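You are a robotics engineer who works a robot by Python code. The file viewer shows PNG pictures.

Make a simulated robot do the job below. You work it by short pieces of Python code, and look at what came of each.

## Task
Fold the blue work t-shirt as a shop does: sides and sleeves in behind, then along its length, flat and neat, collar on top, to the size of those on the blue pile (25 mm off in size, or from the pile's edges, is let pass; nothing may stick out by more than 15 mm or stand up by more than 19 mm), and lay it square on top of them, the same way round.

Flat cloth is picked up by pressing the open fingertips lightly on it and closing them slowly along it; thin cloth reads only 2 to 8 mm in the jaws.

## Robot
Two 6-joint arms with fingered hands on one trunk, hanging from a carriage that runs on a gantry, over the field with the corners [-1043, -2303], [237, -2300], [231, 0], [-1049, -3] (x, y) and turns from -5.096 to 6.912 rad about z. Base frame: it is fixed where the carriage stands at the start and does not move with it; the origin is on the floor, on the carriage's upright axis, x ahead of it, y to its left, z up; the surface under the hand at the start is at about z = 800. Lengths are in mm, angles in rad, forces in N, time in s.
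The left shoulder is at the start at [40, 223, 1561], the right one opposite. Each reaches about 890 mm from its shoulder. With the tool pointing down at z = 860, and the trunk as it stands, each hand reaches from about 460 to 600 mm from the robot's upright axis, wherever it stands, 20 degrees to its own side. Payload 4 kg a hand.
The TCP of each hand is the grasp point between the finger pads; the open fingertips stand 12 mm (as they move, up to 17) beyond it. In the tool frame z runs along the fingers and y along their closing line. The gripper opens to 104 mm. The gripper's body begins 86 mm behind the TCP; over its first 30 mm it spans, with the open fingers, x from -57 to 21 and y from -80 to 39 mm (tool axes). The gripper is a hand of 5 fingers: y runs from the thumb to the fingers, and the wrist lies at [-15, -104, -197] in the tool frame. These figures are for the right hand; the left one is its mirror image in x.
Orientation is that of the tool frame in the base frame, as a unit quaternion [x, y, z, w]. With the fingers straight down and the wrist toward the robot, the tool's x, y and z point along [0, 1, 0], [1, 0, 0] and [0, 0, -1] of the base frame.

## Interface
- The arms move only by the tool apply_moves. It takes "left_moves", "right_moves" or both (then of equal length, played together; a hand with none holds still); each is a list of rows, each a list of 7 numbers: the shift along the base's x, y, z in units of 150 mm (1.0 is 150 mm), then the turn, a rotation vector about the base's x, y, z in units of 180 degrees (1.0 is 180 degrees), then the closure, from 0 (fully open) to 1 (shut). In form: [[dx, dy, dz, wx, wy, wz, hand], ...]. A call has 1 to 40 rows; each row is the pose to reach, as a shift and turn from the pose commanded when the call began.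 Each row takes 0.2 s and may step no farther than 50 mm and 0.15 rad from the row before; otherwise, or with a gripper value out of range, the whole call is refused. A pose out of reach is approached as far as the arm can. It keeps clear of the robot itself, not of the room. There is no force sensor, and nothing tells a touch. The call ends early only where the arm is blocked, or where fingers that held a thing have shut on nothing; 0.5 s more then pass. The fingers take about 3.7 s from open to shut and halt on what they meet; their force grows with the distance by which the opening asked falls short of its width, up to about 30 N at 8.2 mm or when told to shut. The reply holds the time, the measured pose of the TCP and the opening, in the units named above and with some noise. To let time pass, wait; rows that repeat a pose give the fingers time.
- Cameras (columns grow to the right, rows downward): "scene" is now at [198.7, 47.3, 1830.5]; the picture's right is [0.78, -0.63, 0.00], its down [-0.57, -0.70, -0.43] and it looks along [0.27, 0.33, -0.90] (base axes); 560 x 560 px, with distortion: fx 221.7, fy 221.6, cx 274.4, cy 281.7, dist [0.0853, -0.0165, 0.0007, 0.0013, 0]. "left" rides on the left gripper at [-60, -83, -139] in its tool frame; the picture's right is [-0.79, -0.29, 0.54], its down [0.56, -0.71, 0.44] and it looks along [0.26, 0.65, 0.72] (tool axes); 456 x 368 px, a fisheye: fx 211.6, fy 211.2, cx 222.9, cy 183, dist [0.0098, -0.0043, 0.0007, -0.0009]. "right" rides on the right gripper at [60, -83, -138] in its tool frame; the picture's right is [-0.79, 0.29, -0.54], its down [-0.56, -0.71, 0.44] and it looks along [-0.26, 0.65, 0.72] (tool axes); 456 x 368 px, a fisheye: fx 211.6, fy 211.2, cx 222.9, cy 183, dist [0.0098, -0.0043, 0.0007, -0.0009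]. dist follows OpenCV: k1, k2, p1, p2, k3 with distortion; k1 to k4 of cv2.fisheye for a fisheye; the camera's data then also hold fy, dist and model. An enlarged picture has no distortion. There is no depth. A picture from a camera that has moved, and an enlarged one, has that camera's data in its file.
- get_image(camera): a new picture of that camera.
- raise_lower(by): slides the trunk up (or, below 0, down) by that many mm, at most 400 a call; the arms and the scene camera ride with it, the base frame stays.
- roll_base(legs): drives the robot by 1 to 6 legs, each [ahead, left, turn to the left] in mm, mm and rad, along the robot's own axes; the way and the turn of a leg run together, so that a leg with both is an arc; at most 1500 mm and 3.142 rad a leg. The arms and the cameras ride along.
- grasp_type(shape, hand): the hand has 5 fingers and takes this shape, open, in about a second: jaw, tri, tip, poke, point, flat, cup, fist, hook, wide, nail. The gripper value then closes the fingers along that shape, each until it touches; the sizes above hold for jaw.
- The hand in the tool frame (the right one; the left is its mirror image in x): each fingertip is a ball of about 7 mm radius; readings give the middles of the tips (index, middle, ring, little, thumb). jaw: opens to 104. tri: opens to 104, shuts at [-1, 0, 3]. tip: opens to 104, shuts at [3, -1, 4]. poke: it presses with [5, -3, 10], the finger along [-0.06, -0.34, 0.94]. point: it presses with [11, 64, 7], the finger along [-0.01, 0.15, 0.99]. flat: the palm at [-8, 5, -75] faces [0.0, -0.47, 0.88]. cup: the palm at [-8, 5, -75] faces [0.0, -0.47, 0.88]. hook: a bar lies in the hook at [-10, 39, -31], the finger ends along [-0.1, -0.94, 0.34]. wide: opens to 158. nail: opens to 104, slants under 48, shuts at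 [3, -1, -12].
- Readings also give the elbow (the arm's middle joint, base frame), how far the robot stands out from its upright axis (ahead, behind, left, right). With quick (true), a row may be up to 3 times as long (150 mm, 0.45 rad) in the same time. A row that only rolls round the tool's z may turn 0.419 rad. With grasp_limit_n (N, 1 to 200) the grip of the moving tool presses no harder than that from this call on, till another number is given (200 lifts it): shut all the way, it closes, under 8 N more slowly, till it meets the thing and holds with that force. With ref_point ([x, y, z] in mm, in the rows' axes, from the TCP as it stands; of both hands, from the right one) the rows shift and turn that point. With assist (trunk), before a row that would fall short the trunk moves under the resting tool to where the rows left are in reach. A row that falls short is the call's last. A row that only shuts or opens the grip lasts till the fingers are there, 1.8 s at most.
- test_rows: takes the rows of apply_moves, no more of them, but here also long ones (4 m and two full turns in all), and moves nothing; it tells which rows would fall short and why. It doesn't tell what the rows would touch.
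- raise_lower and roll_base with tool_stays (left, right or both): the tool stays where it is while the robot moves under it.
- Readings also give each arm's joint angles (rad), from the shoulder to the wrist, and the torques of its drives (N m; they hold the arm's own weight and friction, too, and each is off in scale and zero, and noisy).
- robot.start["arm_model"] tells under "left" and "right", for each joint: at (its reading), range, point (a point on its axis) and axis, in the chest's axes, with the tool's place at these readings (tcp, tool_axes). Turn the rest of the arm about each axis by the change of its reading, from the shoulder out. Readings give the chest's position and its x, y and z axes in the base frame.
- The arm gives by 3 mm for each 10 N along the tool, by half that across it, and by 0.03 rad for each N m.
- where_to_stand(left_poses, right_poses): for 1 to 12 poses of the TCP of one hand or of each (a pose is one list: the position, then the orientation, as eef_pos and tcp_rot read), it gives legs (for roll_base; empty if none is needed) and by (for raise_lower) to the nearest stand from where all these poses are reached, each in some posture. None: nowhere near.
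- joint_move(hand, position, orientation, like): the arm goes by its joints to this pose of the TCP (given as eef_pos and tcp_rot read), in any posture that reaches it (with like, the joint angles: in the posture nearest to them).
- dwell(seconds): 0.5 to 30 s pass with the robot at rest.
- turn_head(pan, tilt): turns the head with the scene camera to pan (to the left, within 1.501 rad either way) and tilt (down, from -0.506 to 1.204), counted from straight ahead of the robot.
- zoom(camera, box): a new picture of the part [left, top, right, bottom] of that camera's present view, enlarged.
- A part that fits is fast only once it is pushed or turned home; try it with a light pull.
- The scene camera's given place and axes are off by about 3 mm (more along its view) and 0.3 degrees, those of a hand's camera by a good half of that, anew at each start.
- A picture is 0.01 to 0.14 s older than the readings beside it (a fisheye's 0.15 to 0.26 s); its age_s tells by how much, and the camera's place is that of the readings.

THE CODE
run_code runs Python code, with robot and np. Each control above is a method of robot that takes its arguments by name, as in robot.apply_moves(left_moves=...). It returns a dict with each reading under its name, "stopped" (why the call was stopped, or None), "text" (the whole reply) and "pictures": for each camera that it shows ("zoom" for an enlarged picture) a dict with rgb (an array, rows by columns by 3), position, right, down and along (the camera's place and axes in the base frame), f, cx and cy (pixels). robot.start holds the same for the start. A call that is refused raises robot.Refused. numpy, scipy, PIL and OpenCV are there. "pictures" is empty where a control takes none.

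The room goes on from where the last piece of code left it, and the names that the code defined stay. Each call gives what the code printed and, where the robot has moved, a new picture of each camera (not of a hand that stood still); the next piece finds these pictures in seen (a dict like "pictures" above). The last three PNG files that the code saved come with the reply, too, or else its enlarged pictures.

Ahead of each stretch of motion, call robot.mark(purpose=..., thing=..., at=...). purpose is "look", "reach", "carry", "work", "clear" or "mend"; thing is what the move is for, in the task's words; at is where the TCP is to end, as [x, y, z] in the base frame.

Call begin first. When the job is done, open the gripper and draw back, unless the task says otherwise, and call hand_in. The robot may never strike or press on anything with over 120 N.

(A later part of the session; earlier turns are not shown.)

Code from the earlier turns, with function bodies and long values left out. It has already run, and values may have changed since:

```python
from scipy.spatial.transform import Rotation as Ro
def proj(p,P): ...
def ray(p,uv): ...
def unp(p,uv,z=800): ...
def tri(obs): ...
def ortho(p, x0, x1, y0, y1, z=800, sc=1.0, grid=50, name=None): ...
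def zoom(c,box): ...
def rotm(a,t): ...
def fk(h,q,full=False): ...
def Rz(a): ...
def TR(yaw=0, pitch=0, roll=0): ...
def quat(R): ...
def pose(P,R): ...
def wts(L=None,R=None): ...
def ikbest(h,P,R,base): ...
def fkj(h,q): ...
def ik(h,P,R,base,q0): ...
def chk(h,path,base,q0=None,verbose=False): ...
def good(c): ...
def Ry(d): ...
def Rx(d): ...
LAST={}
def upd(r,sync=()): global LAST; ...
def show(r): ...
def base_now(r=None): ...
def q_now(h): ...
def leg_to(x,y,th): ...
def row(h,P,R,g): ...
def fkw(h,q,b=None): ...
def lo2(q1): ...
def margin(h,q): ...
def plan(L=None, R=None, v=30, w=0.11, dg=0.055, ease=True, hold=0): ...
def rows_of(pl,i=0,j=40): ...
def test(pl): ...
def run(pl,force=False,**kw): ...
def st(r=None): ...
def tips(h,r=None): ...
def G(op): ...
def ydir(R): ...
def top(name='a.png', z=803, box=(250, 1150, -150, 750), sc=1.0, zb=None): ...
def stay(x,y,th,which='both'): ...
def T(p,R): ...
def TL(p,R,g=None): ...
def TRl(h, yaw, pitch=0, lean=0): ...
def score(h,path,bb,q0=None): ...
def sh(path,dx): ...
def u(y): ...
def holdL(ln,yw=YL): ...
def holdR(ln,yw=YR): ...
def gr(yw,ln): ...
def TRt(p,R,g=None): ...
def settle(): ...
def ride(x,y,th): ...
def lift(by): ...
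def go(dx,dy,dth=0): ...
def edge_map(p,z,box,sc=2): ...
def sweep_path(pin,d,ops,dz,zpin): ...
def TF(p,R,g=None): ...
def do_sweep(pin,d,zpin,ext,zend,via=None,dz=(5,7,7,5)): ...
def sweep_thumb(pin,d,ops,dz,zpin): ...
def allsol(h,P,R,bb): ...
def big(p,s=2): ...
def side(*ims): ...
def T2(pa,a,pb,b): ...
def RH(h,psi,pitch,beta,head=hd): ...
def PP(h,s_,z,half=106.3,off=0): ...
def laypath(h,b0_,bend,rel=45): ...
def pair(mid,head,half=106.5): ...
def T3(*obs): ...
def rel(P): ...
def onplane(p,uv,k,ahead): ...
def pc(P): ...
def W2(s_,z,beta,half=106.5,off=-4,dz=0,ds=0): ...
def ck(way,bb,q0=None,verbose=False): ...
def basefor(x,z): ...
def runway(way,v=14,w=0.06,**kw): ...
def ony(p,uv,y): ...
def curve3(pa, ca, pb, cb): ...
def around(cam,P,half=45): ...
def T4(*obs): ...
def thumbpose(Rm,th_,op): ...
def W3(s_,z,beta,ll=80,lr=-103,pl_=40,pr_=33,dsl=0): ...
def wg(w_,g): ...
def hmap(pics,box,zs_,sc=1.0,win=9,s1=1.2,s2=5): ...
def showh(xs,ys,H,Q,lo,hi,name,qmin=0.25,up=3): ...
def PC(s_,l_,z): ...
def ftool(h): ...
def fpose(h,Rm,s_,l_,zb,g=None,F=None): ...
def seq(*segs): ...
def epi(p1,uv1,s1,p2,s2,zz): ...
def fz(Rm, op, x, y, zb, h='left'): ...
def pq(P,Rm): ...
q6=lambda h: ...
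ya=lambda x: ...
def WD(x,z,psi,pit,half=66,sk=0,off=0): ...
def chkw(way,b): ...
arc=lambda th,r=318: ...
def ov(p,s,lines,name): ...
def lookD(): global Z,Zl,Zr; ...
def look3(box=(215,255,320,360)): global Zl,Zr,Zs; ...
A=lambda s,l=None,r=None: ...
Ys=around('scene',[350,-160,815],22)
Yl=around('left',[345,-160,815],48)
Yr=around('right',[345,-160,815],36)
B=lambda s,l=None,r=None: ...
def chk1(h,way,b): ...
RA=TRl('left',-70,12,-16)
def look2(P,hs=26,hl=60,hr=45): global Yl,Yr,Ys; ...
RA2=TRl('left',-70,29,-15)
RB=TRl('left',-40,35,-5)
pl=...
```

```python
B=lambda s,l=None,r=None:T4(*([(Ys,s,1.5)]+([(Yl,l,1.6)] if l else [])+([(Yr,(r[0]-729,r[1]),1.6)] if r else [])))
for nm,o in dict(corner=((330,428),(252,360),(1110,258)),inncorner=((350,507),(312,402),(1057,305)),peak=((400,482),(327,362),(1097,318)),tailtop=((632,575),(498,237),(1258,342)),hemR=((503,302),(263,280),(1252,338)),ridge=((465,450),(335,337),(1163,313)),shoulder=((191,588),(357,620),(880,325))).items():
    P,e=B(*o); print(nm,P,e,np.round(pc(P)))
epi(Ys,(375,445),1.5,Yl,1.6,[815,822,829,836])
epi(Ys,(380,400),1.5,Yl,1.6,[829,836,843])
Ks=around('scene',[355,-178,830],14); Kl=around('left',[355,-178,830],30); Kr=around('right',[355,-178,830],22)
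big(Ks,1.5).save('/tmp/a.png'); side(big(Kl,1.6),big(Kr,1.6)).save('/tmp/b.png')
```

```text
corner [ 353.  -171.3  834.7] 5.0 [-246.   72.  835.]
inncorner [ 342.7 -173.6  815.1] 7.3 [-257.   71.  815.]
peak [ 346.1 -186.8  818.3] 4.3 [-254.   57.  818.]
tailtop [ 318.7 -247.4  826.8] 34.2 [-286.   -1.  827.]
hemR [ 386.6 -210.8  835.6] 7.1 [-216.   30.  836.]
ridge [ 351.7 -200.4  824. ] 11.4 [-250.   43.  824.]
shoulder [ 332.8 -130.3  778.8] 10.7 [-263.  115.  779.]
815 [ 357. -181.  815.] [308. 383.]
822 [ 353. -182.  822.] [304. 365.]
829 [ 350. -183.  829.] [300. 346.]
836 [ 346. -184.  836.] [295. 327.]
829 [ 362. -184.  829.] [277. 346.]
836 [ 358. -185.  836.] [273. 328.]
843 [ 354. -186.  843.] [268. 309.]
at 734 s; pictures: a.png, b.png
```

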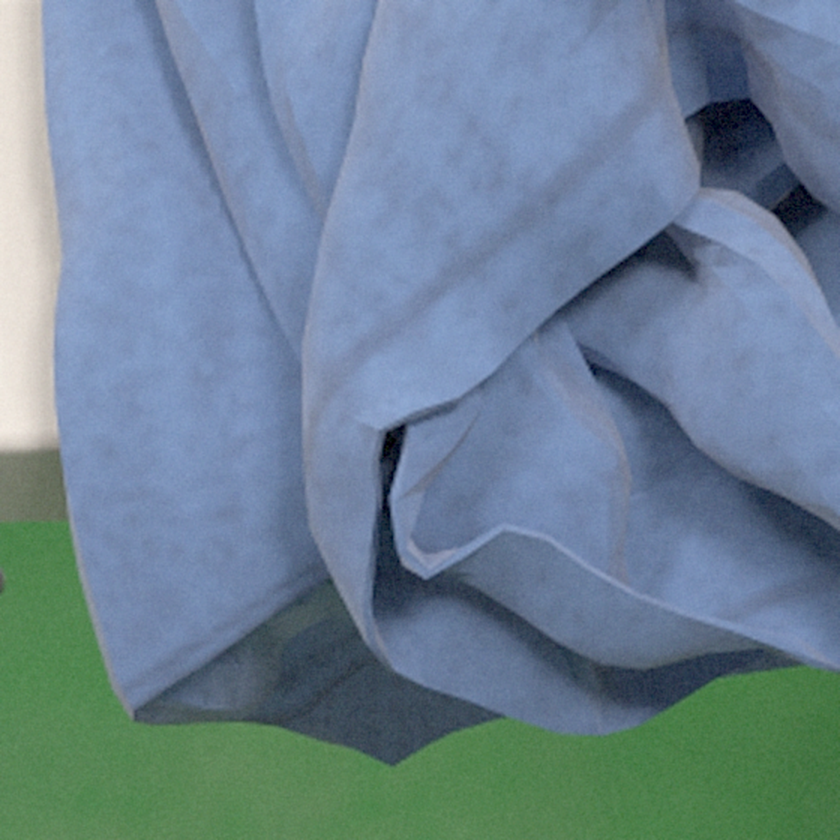

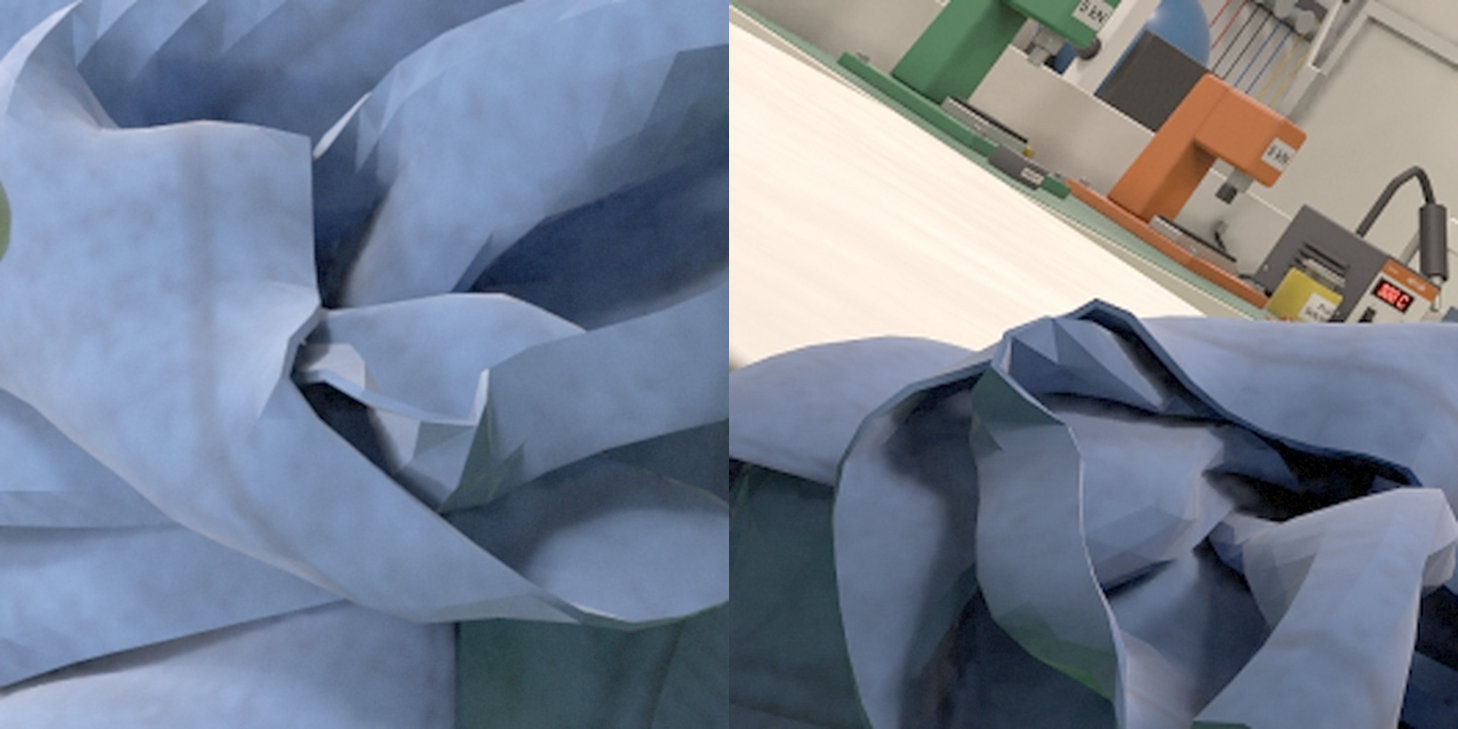

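```python
RC=TRl('left',-14,40,14)
a1=thumbpose(RC,(322,-172,862),40); a2=thumbpose(RC,(344,-183,834),40); a3=thumbpose(RC,(355,-184,824),40)
pl=plan(L=[a1,a2,a3],v=14,w=0.1); print(test(pl)); chk1('left',[a3],base_now())
robot.mark(purpose='mend',thing='blue work t-shirt: left hem corner',at=[float(v) for v in a3[0]])
run(pl); st(); print(np.round(tips('left')))
look2([360,-180,825],18,36,26)
```

```text
['every row is in reach']
left [ 374. -188.  844.] e 0.0 [ 0.2  -0.18  1.65  0.67 -0.72 -0.64] elb [-119. -143.  909.] wr [194. -79. 921.]
left pos [374.9, -187.8, 844.5] err [0.7 0.2 0.3] open 40.7 q [0.204, -0.175, 0.0, 1.649, 0.682, -0.721, -0.648] tq [15.87, -2.95, -0.13, 12.36, -0.09, 0.85, -0.02]
right pos [199.9, -387.9, 867.5] err [0.6 0.2 0.2] open 42.6 q [-0.368, 0.134, 0.0, 2.121, 1.705, -0.548, -1.485] tq [2.7, 1.99, 0.6, 7.25, 0.76, 0.01, 0.21]
base [-2.4410e+02 -3.1400e+02  7.4000e-02  1.2344e+03] t 736.4
[[ 394. -202.  861.]
 [ 401. -186.  858.]
 [ 406. -168.  856.]
 [ 408. -144.  861.]
 [ 356. -183.  825.]]
at 737 s; pictures: scene, left, a.png, b.png
```

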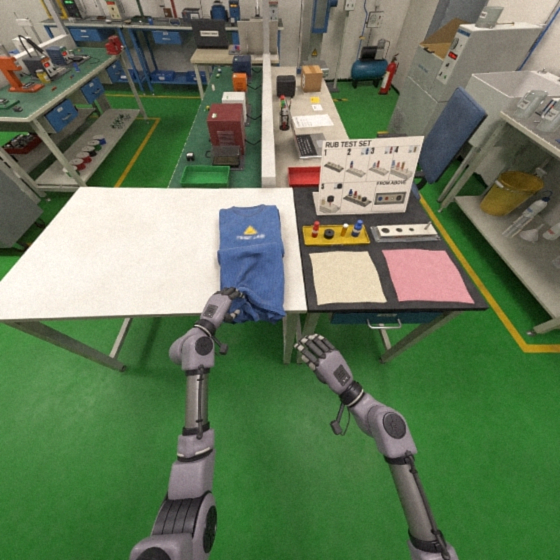

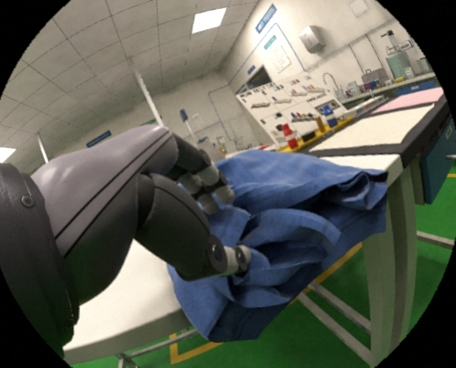

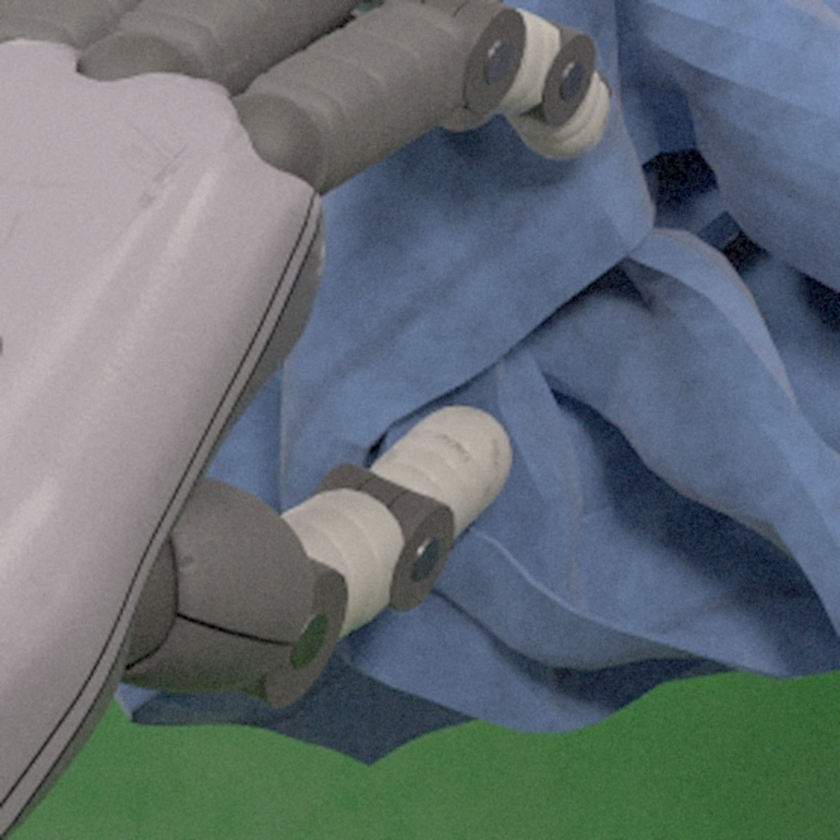

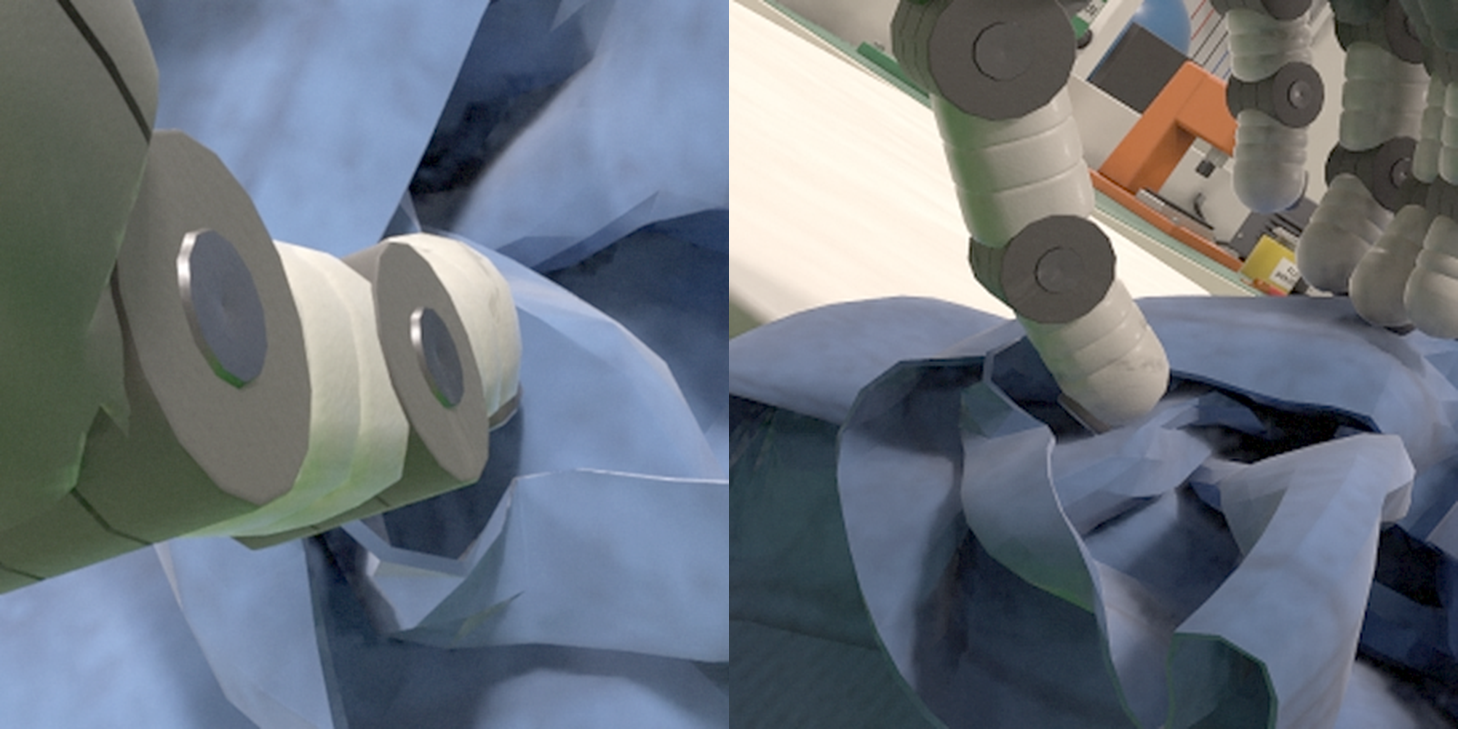

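```python
c1=thumbpose(RC,(358,-184,821),36); c2=thumbpose(RC,(367,-183,821),20); c3=thumbpose(RC,(369,-183,822),0); c3=(c3[0],RC,1.0)
run(plan(L=[c1,c2,c3],v=6,dg=0.06,ease=False,hold=2)); print(LAST['left_opening'],np.round(c3[0]))
RD=TRl('left',-30,44,12)
run(plan(L=[(c3[0]+[-6,14,8],RC,1),((352,-140,834),RD,1)],v=9,w=0.05)); st()
look2([360,-185,820],30,75,50)
```

```text
0.0 [ 373. -183.  829.]
left pos [352.4, -139.8, 834.1] err [0.4 0.2 0.1] open 0.0 q [0.23, 0.119, 0.0, 1.581, 1.267, -0.853, -0.956] tq [16.52, 1.54, 0.12, 12.05, 0.25, 0.3, 0.03]
right pos [199.8, -388.0, 867.5] err [0.5 0.1 0.2] open 42.6 q [-0.368, 0.134, 0.0, 2.121, 1.705, -0.548, -1.485] tq [2.62, 0.81, -0.22, 7.77, 0.78, 0.08, 0.21]
base [-2.4420e+02 -3.1400e+02  7.4000e-02  1.2344e+03] t 741.1
at 741 s; pictures: scene, left, a.png, b.png
```

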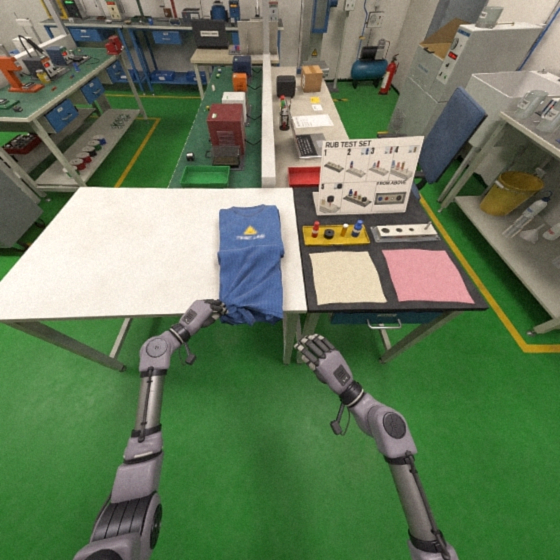

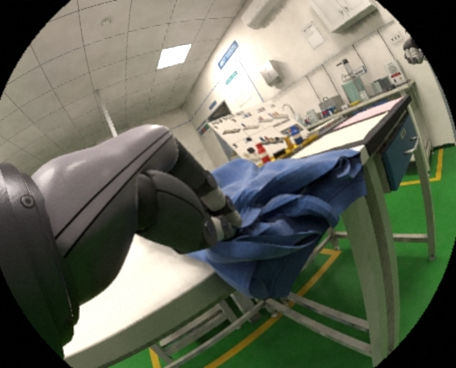

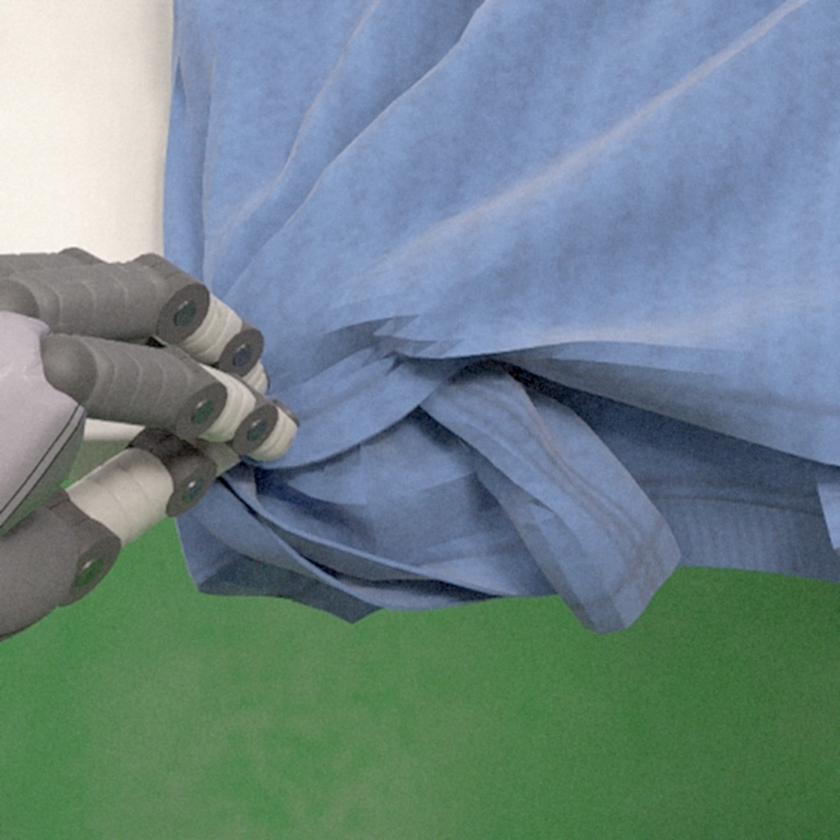

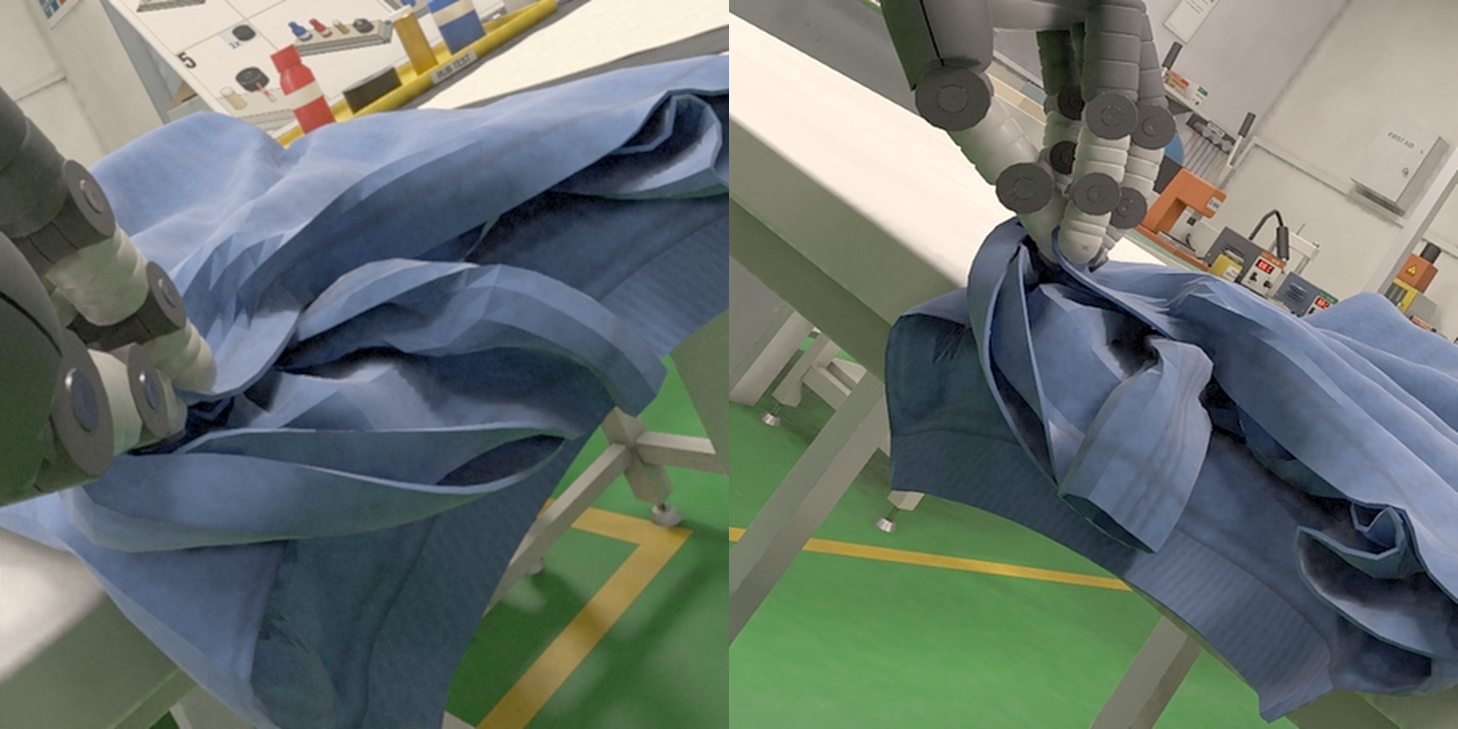

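```python
for nm,o in dict(tailL=((592,630),(612,408),(1060,492)),tailR=((680,558),(665,368),(1158,552)),crest=((570,480),(500,268),(1200,390)),up=((480,368),(330,290),(1165,338))).items():
    P,e=B(*o); print(nm,P,e,np.round(pc(P)))
Zs=around('scene',[480,-225,820],52); big(Zs,1.9).save('/tmp/a.png')
Kr=around('right',[385,-225,820],30); Kl=around('left',[375,-225,820],45); side(big(Kl,1.6),big(Kr,1.6)).save('/tmp/b.png')
```

```text
tailL [ 323.9 -221.1  778.7] 9.3 [-279.   25.  779.]
tailR [ 337.8 -246.6  776. ] 17.6 [-267.   -2.  776.]
crest [ 343.8 -222.4  815.7] 9.6 [-259.   22.  816.]
up [ 366.3 -193.9  824.2] 17.2 [-235.   49.  824.]
at 741 s; pictures: a.png, b.png
```

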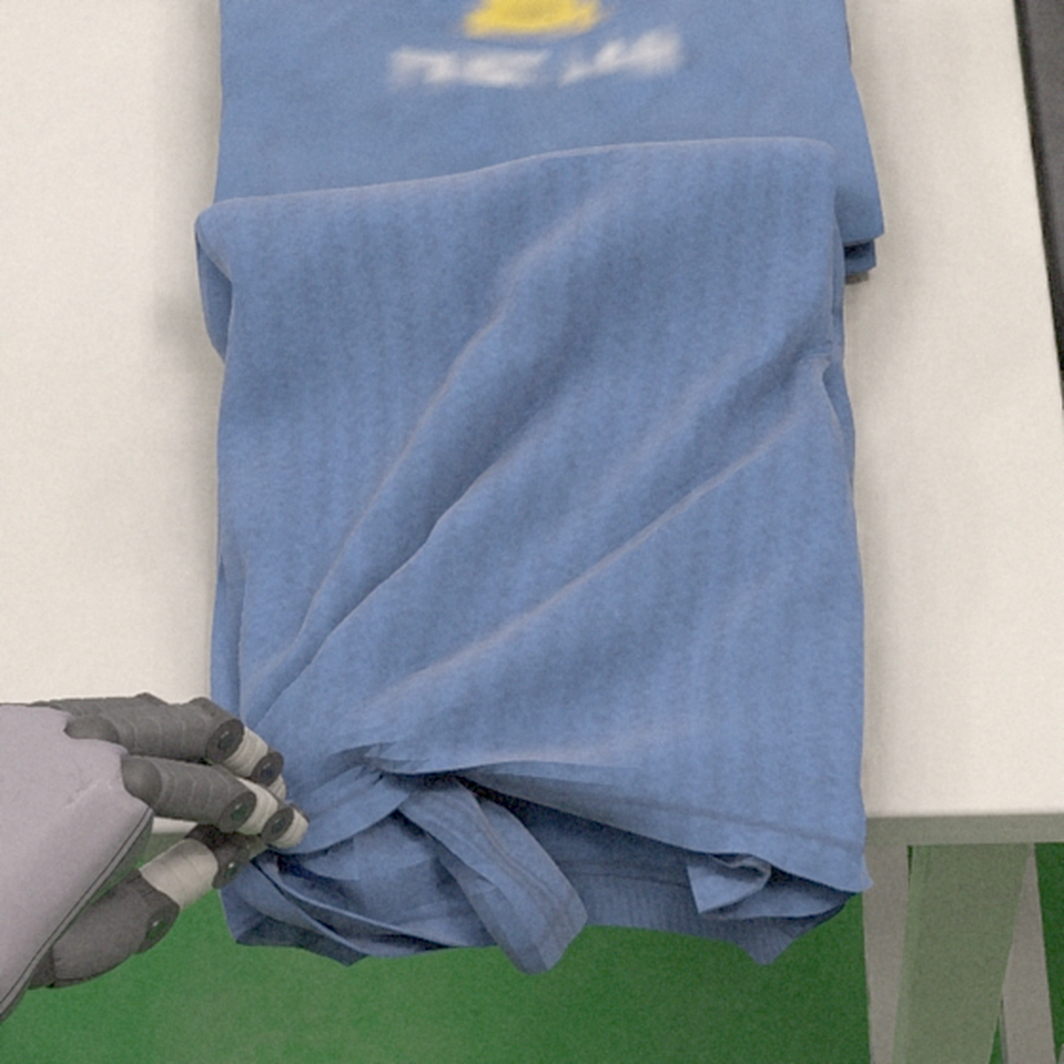

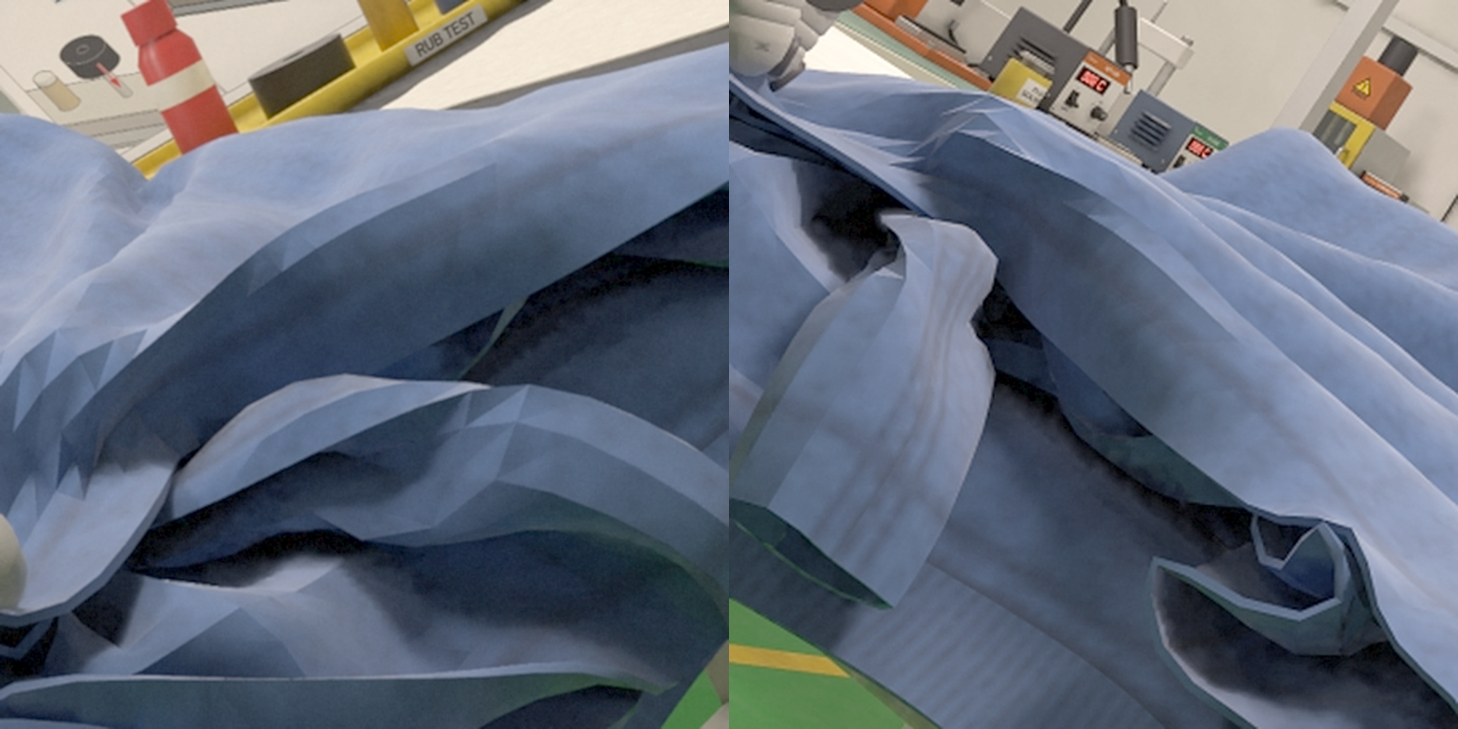

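```python
RP=TRl('right',32,48,0); RP2=TRl('right',22,50,0)
def pt(R,P,h='right'): return (np.array(P,float)-R@np.array([11 if h=='right' else -11,63,0.]),R,0.0)
wayP=[pt(RP,(300,-235,850)),pt(RP,(340,-200,830)),pt(RP,(370,-179,822))]
wayQ=[pt(RP,(388,-203,820)),pt(RP2,(392,-240,819)),pt(RP2,(380,-272,819)),pt(RP2,(335,-285,828))]
chk1('right',wayP+wayQ,base_now())
print(test(plan(R=wayP+wayQ,v=16)))
```

```text
right [ 270. -267.  803.] e 10.9 [-0.15 -0.4   1.8   0.98 -0.62 -1.37] elb [-215. -401.  917.] wr [  99. -405.  847.]
right [ 310. -232.  783.] e 10.5 [-0.   -0.4   1.57  1.06 -0.51 -1.47] elb [-168. -397.  918.] wr [ 139. -369.  827.]
right [ 340. -211.  775.] e 8.1 [ 0.11 -0.4   1.41  1.11 -0.44 -1.53] elb [-133. -395.  923.] wr [ 168. -345.  821.]
right [ 358. -235.  773.] e 0.0 [ 0.14 -0.37  1.41  1.02 -0.43 -1.41] elb [-123. -403.  921.] wr [ 182. -362.  828.]
right [ 359. -265.  771.] e 0.2 [ 0.08 -0.38  1.45  1.11 -0.27 -1.5 ] elb [-141. -403.  918.] wr [ 162. -361.  818.]
right [ 347. -297.  771.] e 0.0 [ 0.03 -0.33  1.54  1.08 -0.3  -1.42] elb [-157. -419.  910.] wr [ 150. -393.  818.]
right [ 302. -310.  780.] e 0.0 [-0.12 -0.36  1.72  1.02 -0.37 -1.39] elb [-205. -412.  911.] wr [ 105. -406.  827.]
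["right hand would fall short: row 7, 8, 9, 10, 11, 12, 13, 14, 15, 16, 17, 18, 19, 20, 21, 22, 23, 24, 25, 26, 27, 28, 29 (row 7: the arm would meet the robot's body; short by 13.0 mm and 0.035 rad; the last pose is in reach with the trunk moved by 100.0 mm; with assist the robot looks for a place from which the rows are in reach)"]
at 741 s; pictures: scene
```

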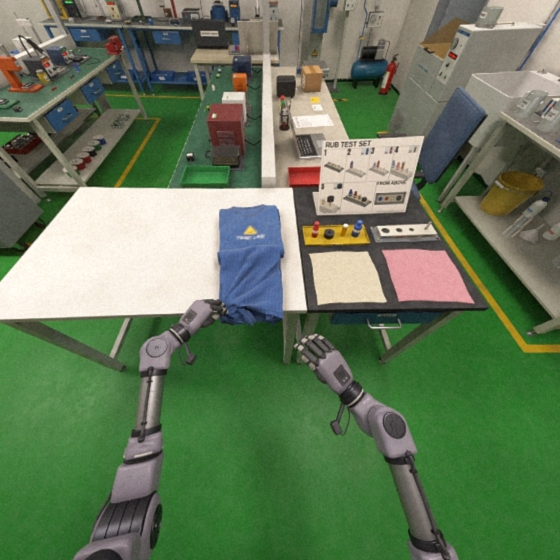

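```python
RE=TRl('left',-32,50,12)
run(plan(L=[((358,-152,870),None,1),((368,-178,915),RE,1)],v=12,w=0.05)); st()
look2([380,-205,850],40,100,62)
```

```text
left pos [368.5, -177.6, 915.0] err [0.5 0.4 0. ] open 0.0 q [0.281, 0.04, 0.0, 1.703, 1.196, -0.894, -0.857] tq [17.71, -0.25, 0.01, 12.05, 0.5, 0.68, -0.03]
right pos [199.7, -388.2, 867.5] err [ 0.4 -0.1  0.2] open 42.6 q [-0.368, 0.134, 0.0, 2.121, 1.705, -0.548, -1.485] tq [1.92, 1.75, 0.36, 6.52, 0.81, 0.0, 0.21]
base [-2.4420e+02 -3.1430e+02  7.4000e-02  1.2344e+03] t 743.4
at 744 s; pictures: scene, left, a.png, b.png
```

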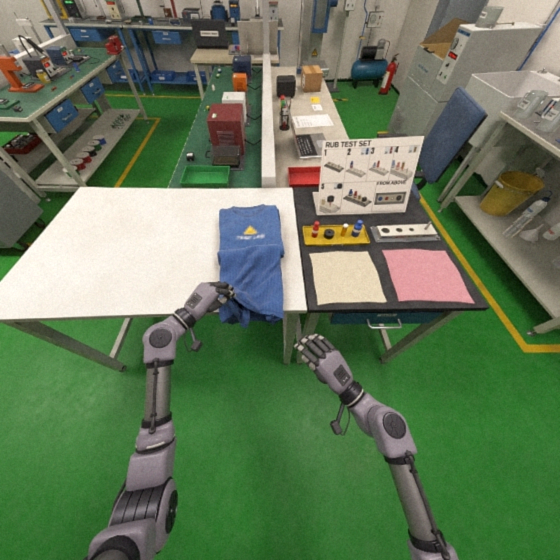

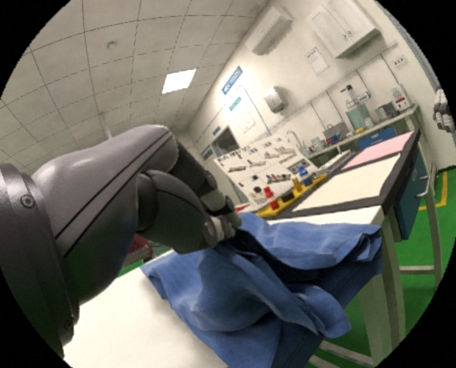

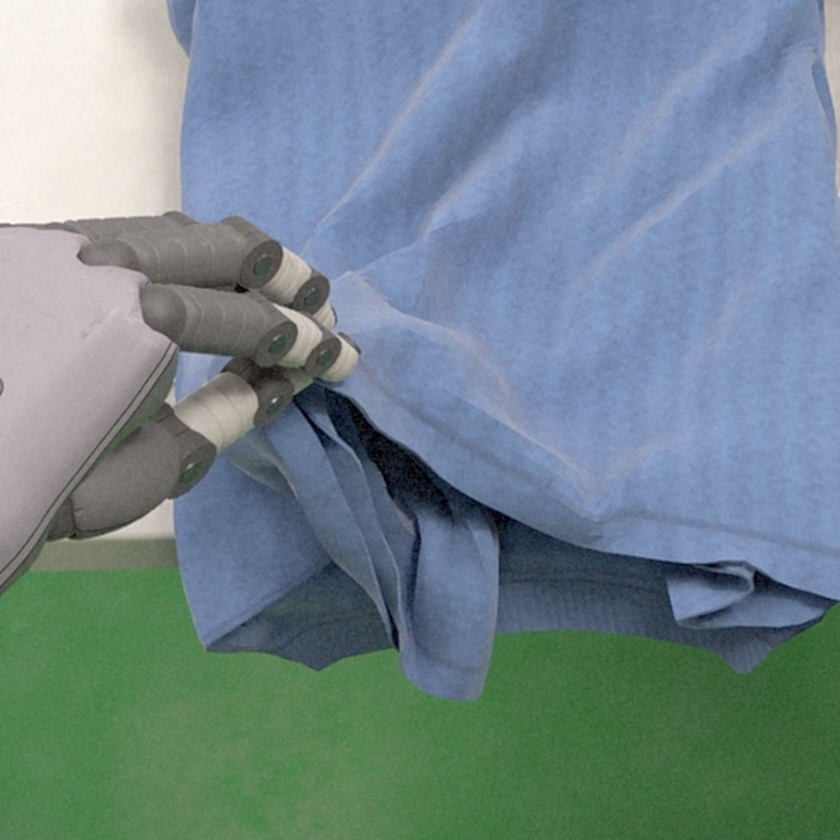

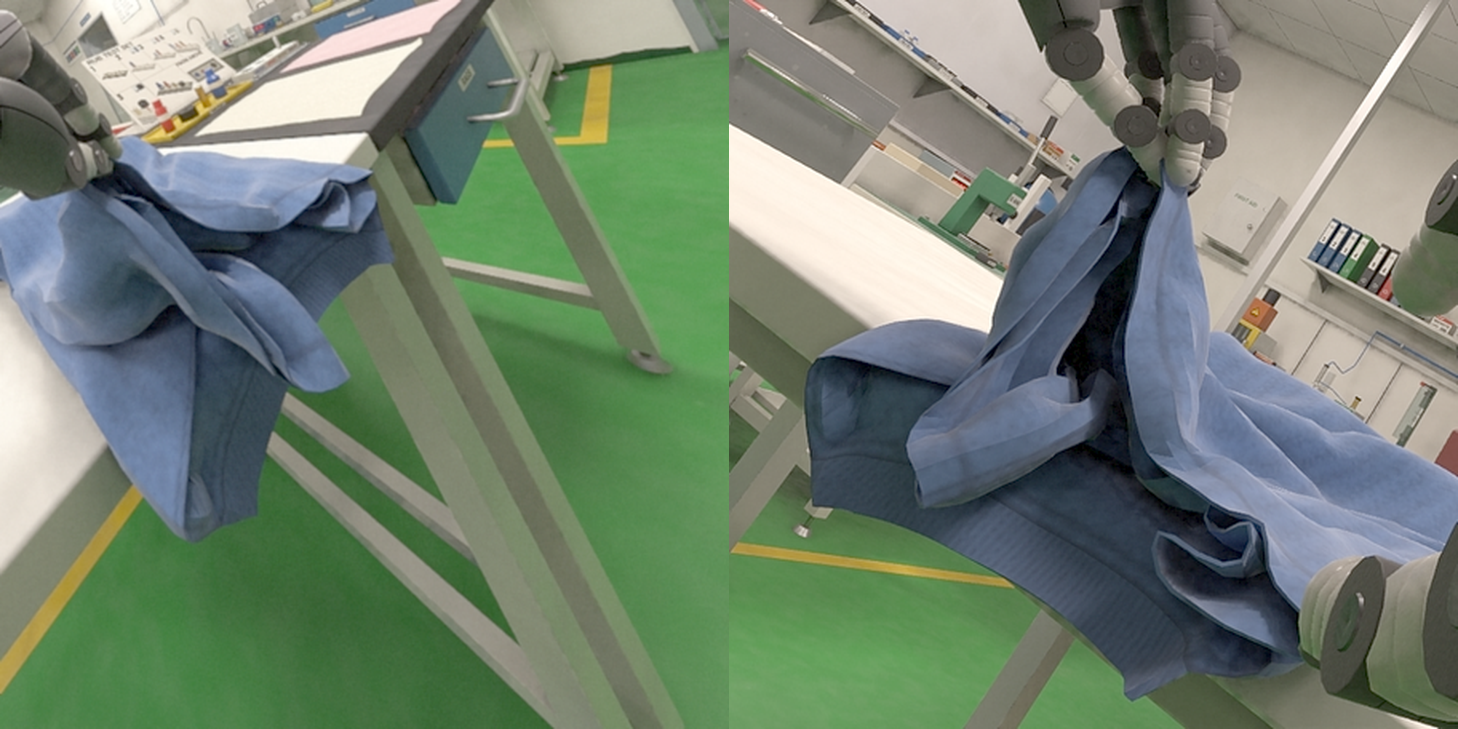

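```python
Ks=around('scene',[345,-210,800],20); Kl=around('left',[340,-212,800],42); Kr=around('right',[345,-212,805],34)
big(Ks,1.5).save('/tmp/a.png'); side(big(Kl,1.6),big(Kr,1.6)).save('/tmp/b.png')
for nm,o in dict(e1=((482,697),(348,378),(922,505)),e2=((412,688),(310,390),(907,445))).items():
    P,e=B(*o); print(nm,P,e,np.round(pc(P)))
```

```text
e1 [ 317.1 -217.3  774.2] 4.7 [-286.   29.  774.]
e2 [ 318.4 -196.   784.7] 3.3 [-283.   50.  785.]
at 744 s; pictures: a.png, b.png
```

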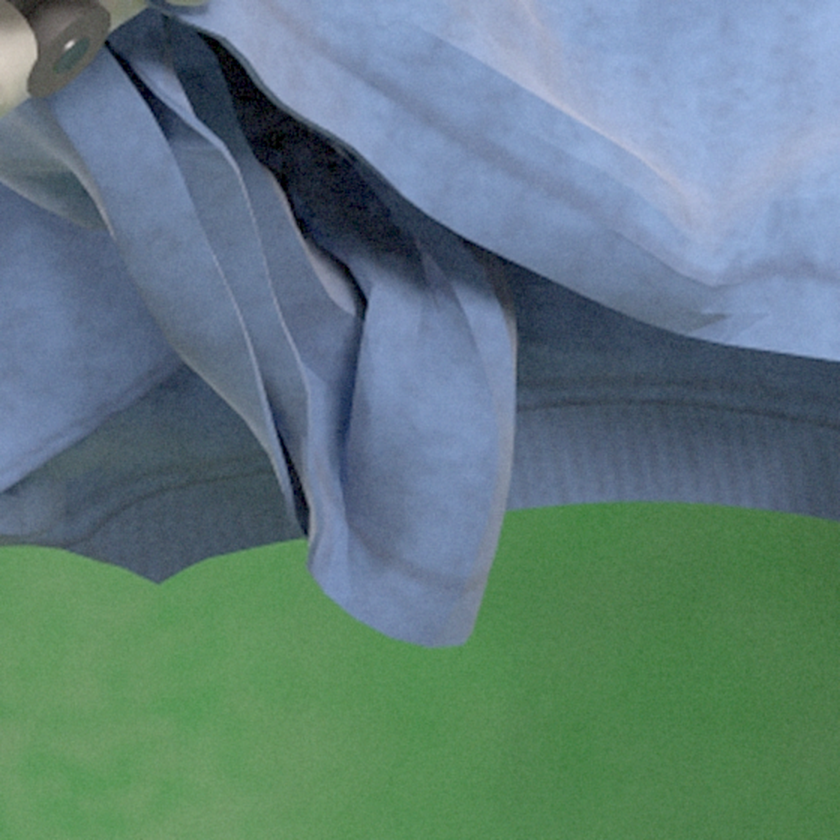

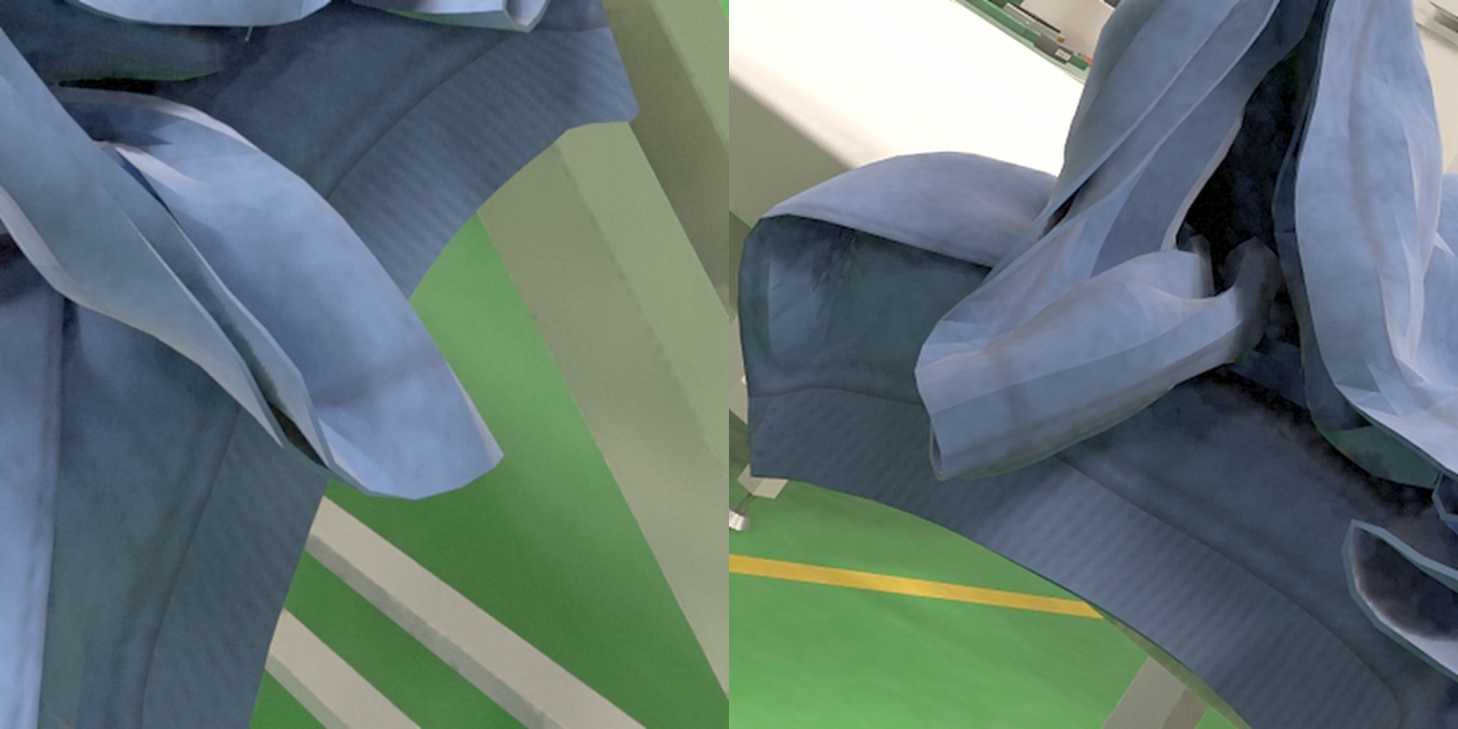

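```python
for psi,pit in ((45,75),(52,72),(58,70)):
    RT=RH('right',psi,pit,0)
    way=[((270,-290,830),RT,G(38)),((305,-240,800),RT,G(38)),((328,-211,797),RT,G(38))]
    chk1('right',way[-1:],base_now()); print(test(plan(R=way,v=16)))
    F=np.array([[7.8,27,4.4],[-10.6,27,4.5],[-27.7,27,0],[-48.7,27,-12],[0,-27,3]]); print(np.round(np.array(way[-1][0])+F@RT.T))
```

```text
right [ 328 -211  797] e 0.0 [ 0.31 -0.14  0.91  2.21 -0.99 -2.33] elb [ -58. -477.  920.] wr [ 198. -386.  747.]
['every row is in reach']
[[ 329. -197.  822.]
 [ 343. -209.  822.]
 [ 354. -224.  823.]
 [ 362. -246.  826.]
 [ 325. -214.  770.]]
right [ 328 -211  797] e 0.0 [ 0.35 -0.12  0.93  2.06 -1.03 -2.16] elb [ -45. -482.  924.] wr [ 219. -403.  759.]
['every row is in reach']
[[ 328. -196.  821.]
 [ 344. -206.  821.]
 [ 356. -219.  823.]
 [ 367. -240.  826.]
 [ 325. -216.  770.]]
right [ 328 -211  797] e 0.0 [ 0.41 -0.1   0.88  1.98 -1.1  -2.07] elb [ -27. -486.  932.] wr [ 239. -414.  766.]
['every row is in reach']
[[ 327. -196.  821.]
 [ 344. -204.  821.]
 [ 357. -216.  822.]
 [ 370. -235.  826.]
 [ 325. -217.  771.]]
at 744 s; pictures: scene
```

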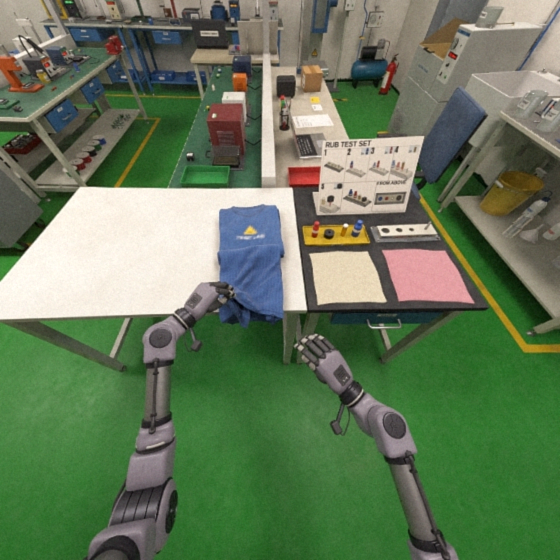

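```python
RT=RH('right',48,75,0)
robot.mark(purpose='mend',thing='blue work t-shirt: inner edge of the left side flap',at=[329,-212,808])
run(plan(R=[((268,-296,812),RT,G(48)),((305,-242,794),RT,G(48)),((329,-212,794),RT,G(48))],v=18)); print(np.round(tips('right')))
look2([335,-210,795],22,46,50)
```

```text
[[ 329. -199.  822.]
 [ 344. -209.  823.]
 [ 357. -223.  824.]
 [ 367. -245.  828.]
 [ 326. -216.  763.]]
at 748 s; pictures: scene, right, a.png, b.png
```

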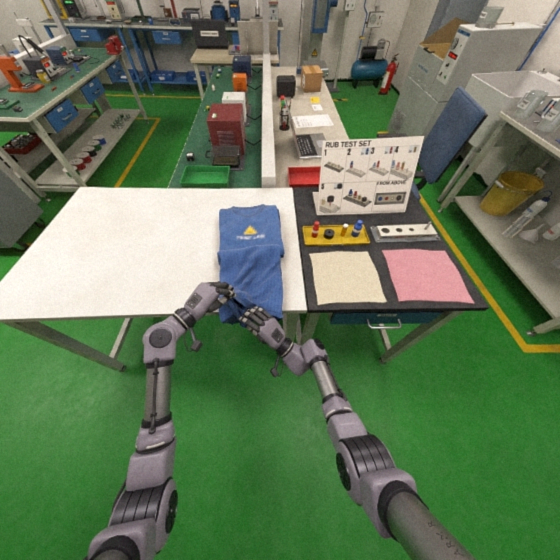

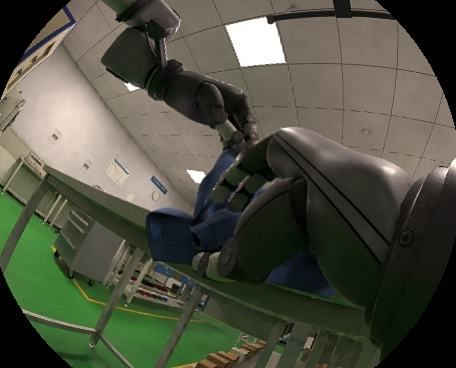

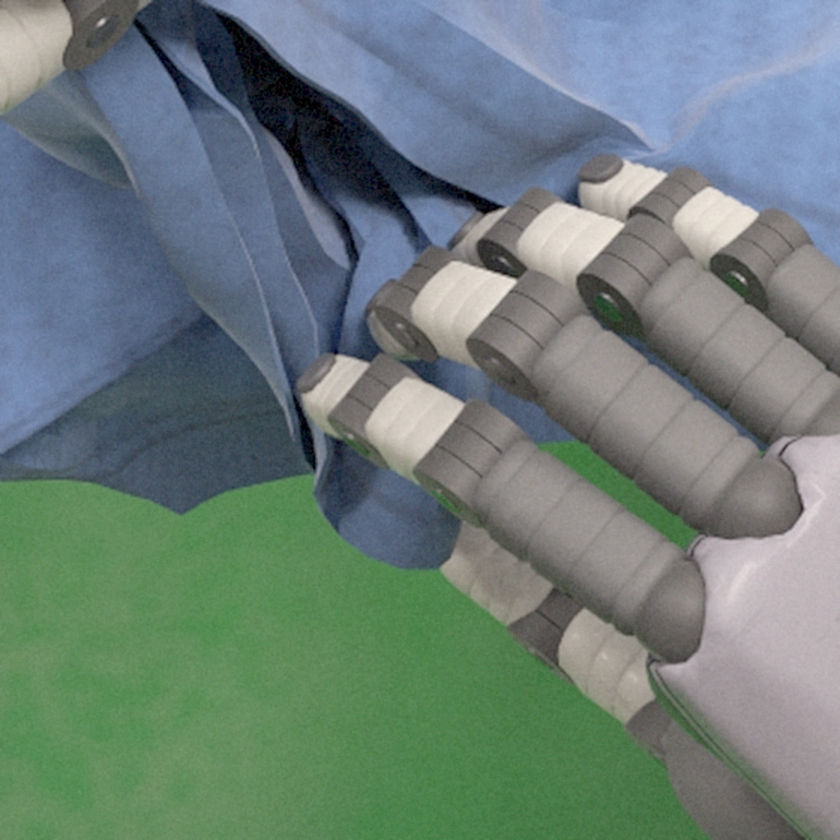

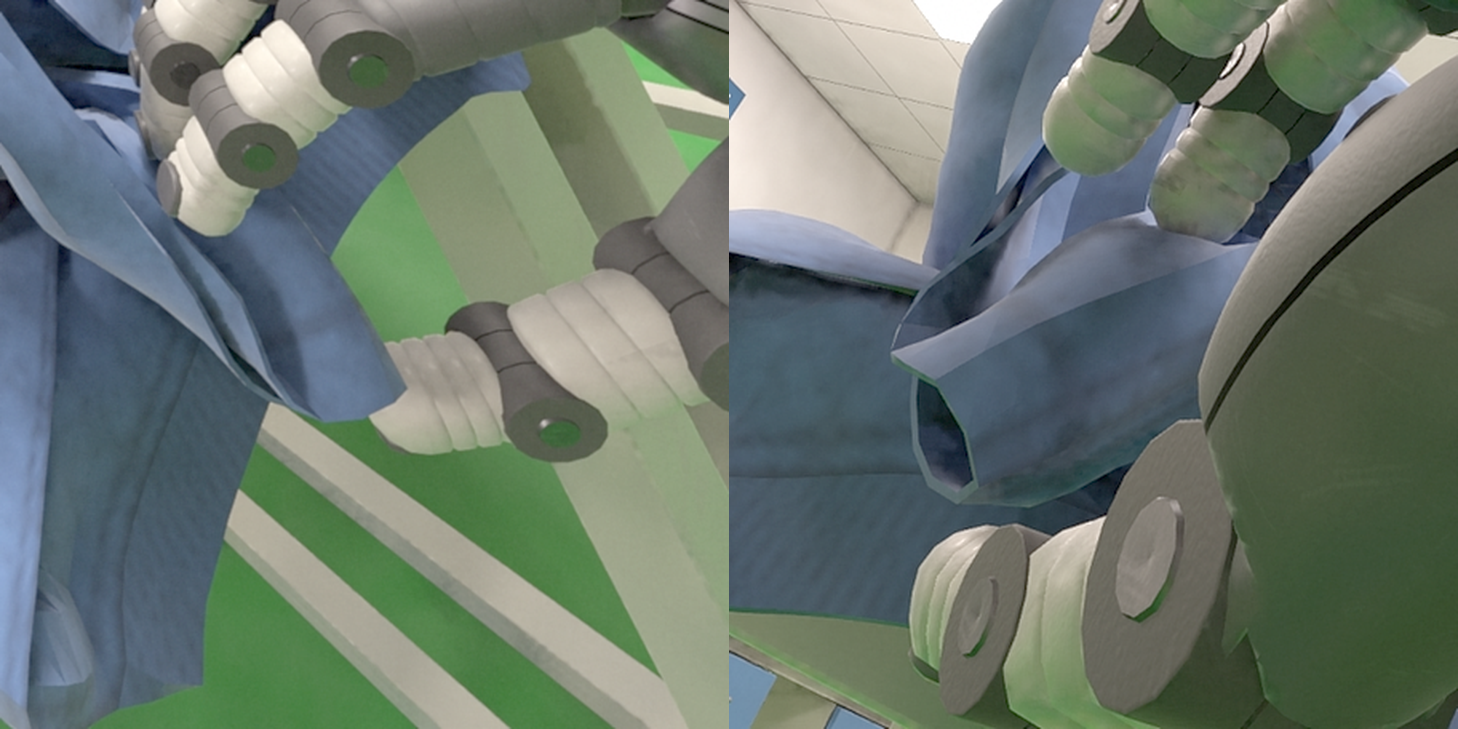

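```python
run(plan(R=[((329,-207,797),RT,G(40)),((327,-207,811),RT,1.0)],v=6,dg=0.06,ease=False,hold=2)); print(LAST['right_opening'])
RT2=RH('right',36,75,0)
run(plan(L=[((364,-168,895),None,1),((358,-150,865),None,1),((354,-138,842),RD,1)],R=[((324,-228,822),None,1),((328,-248,824),None,1),((334,-258,824),RT2,1)],v=9,w=0.05)); st()
look2([370,-215,820],36,85,85)
```

```text
0.0
left pos [354.1, -137.8, 842.3] err [0.1 0.2 0.3] open 0.0 q [0.236, 0.122, 0.0, 1.597, 1.255, -0.86, -0.929] tq [16.13, 1.01, 0.02, 11.86, 0.42, 0.48, -0.05]
right pos [334.4, -257.8, 824.4] err [0.4 0.2 0.4] open 0.0 q [0.166, -0.108, 0.0, 1.225, 2.232, -0.815, -2.276] tq [9.36, -3.94, -0.25, 6.71, 1.51, -0.97, 0.29]
base [-2.4420e+02 -3.1410e+02  7.4000e-02  1.2344e+03] t 753.2
at 753 s; pictures: scene, right, left, a.png, b.png
```

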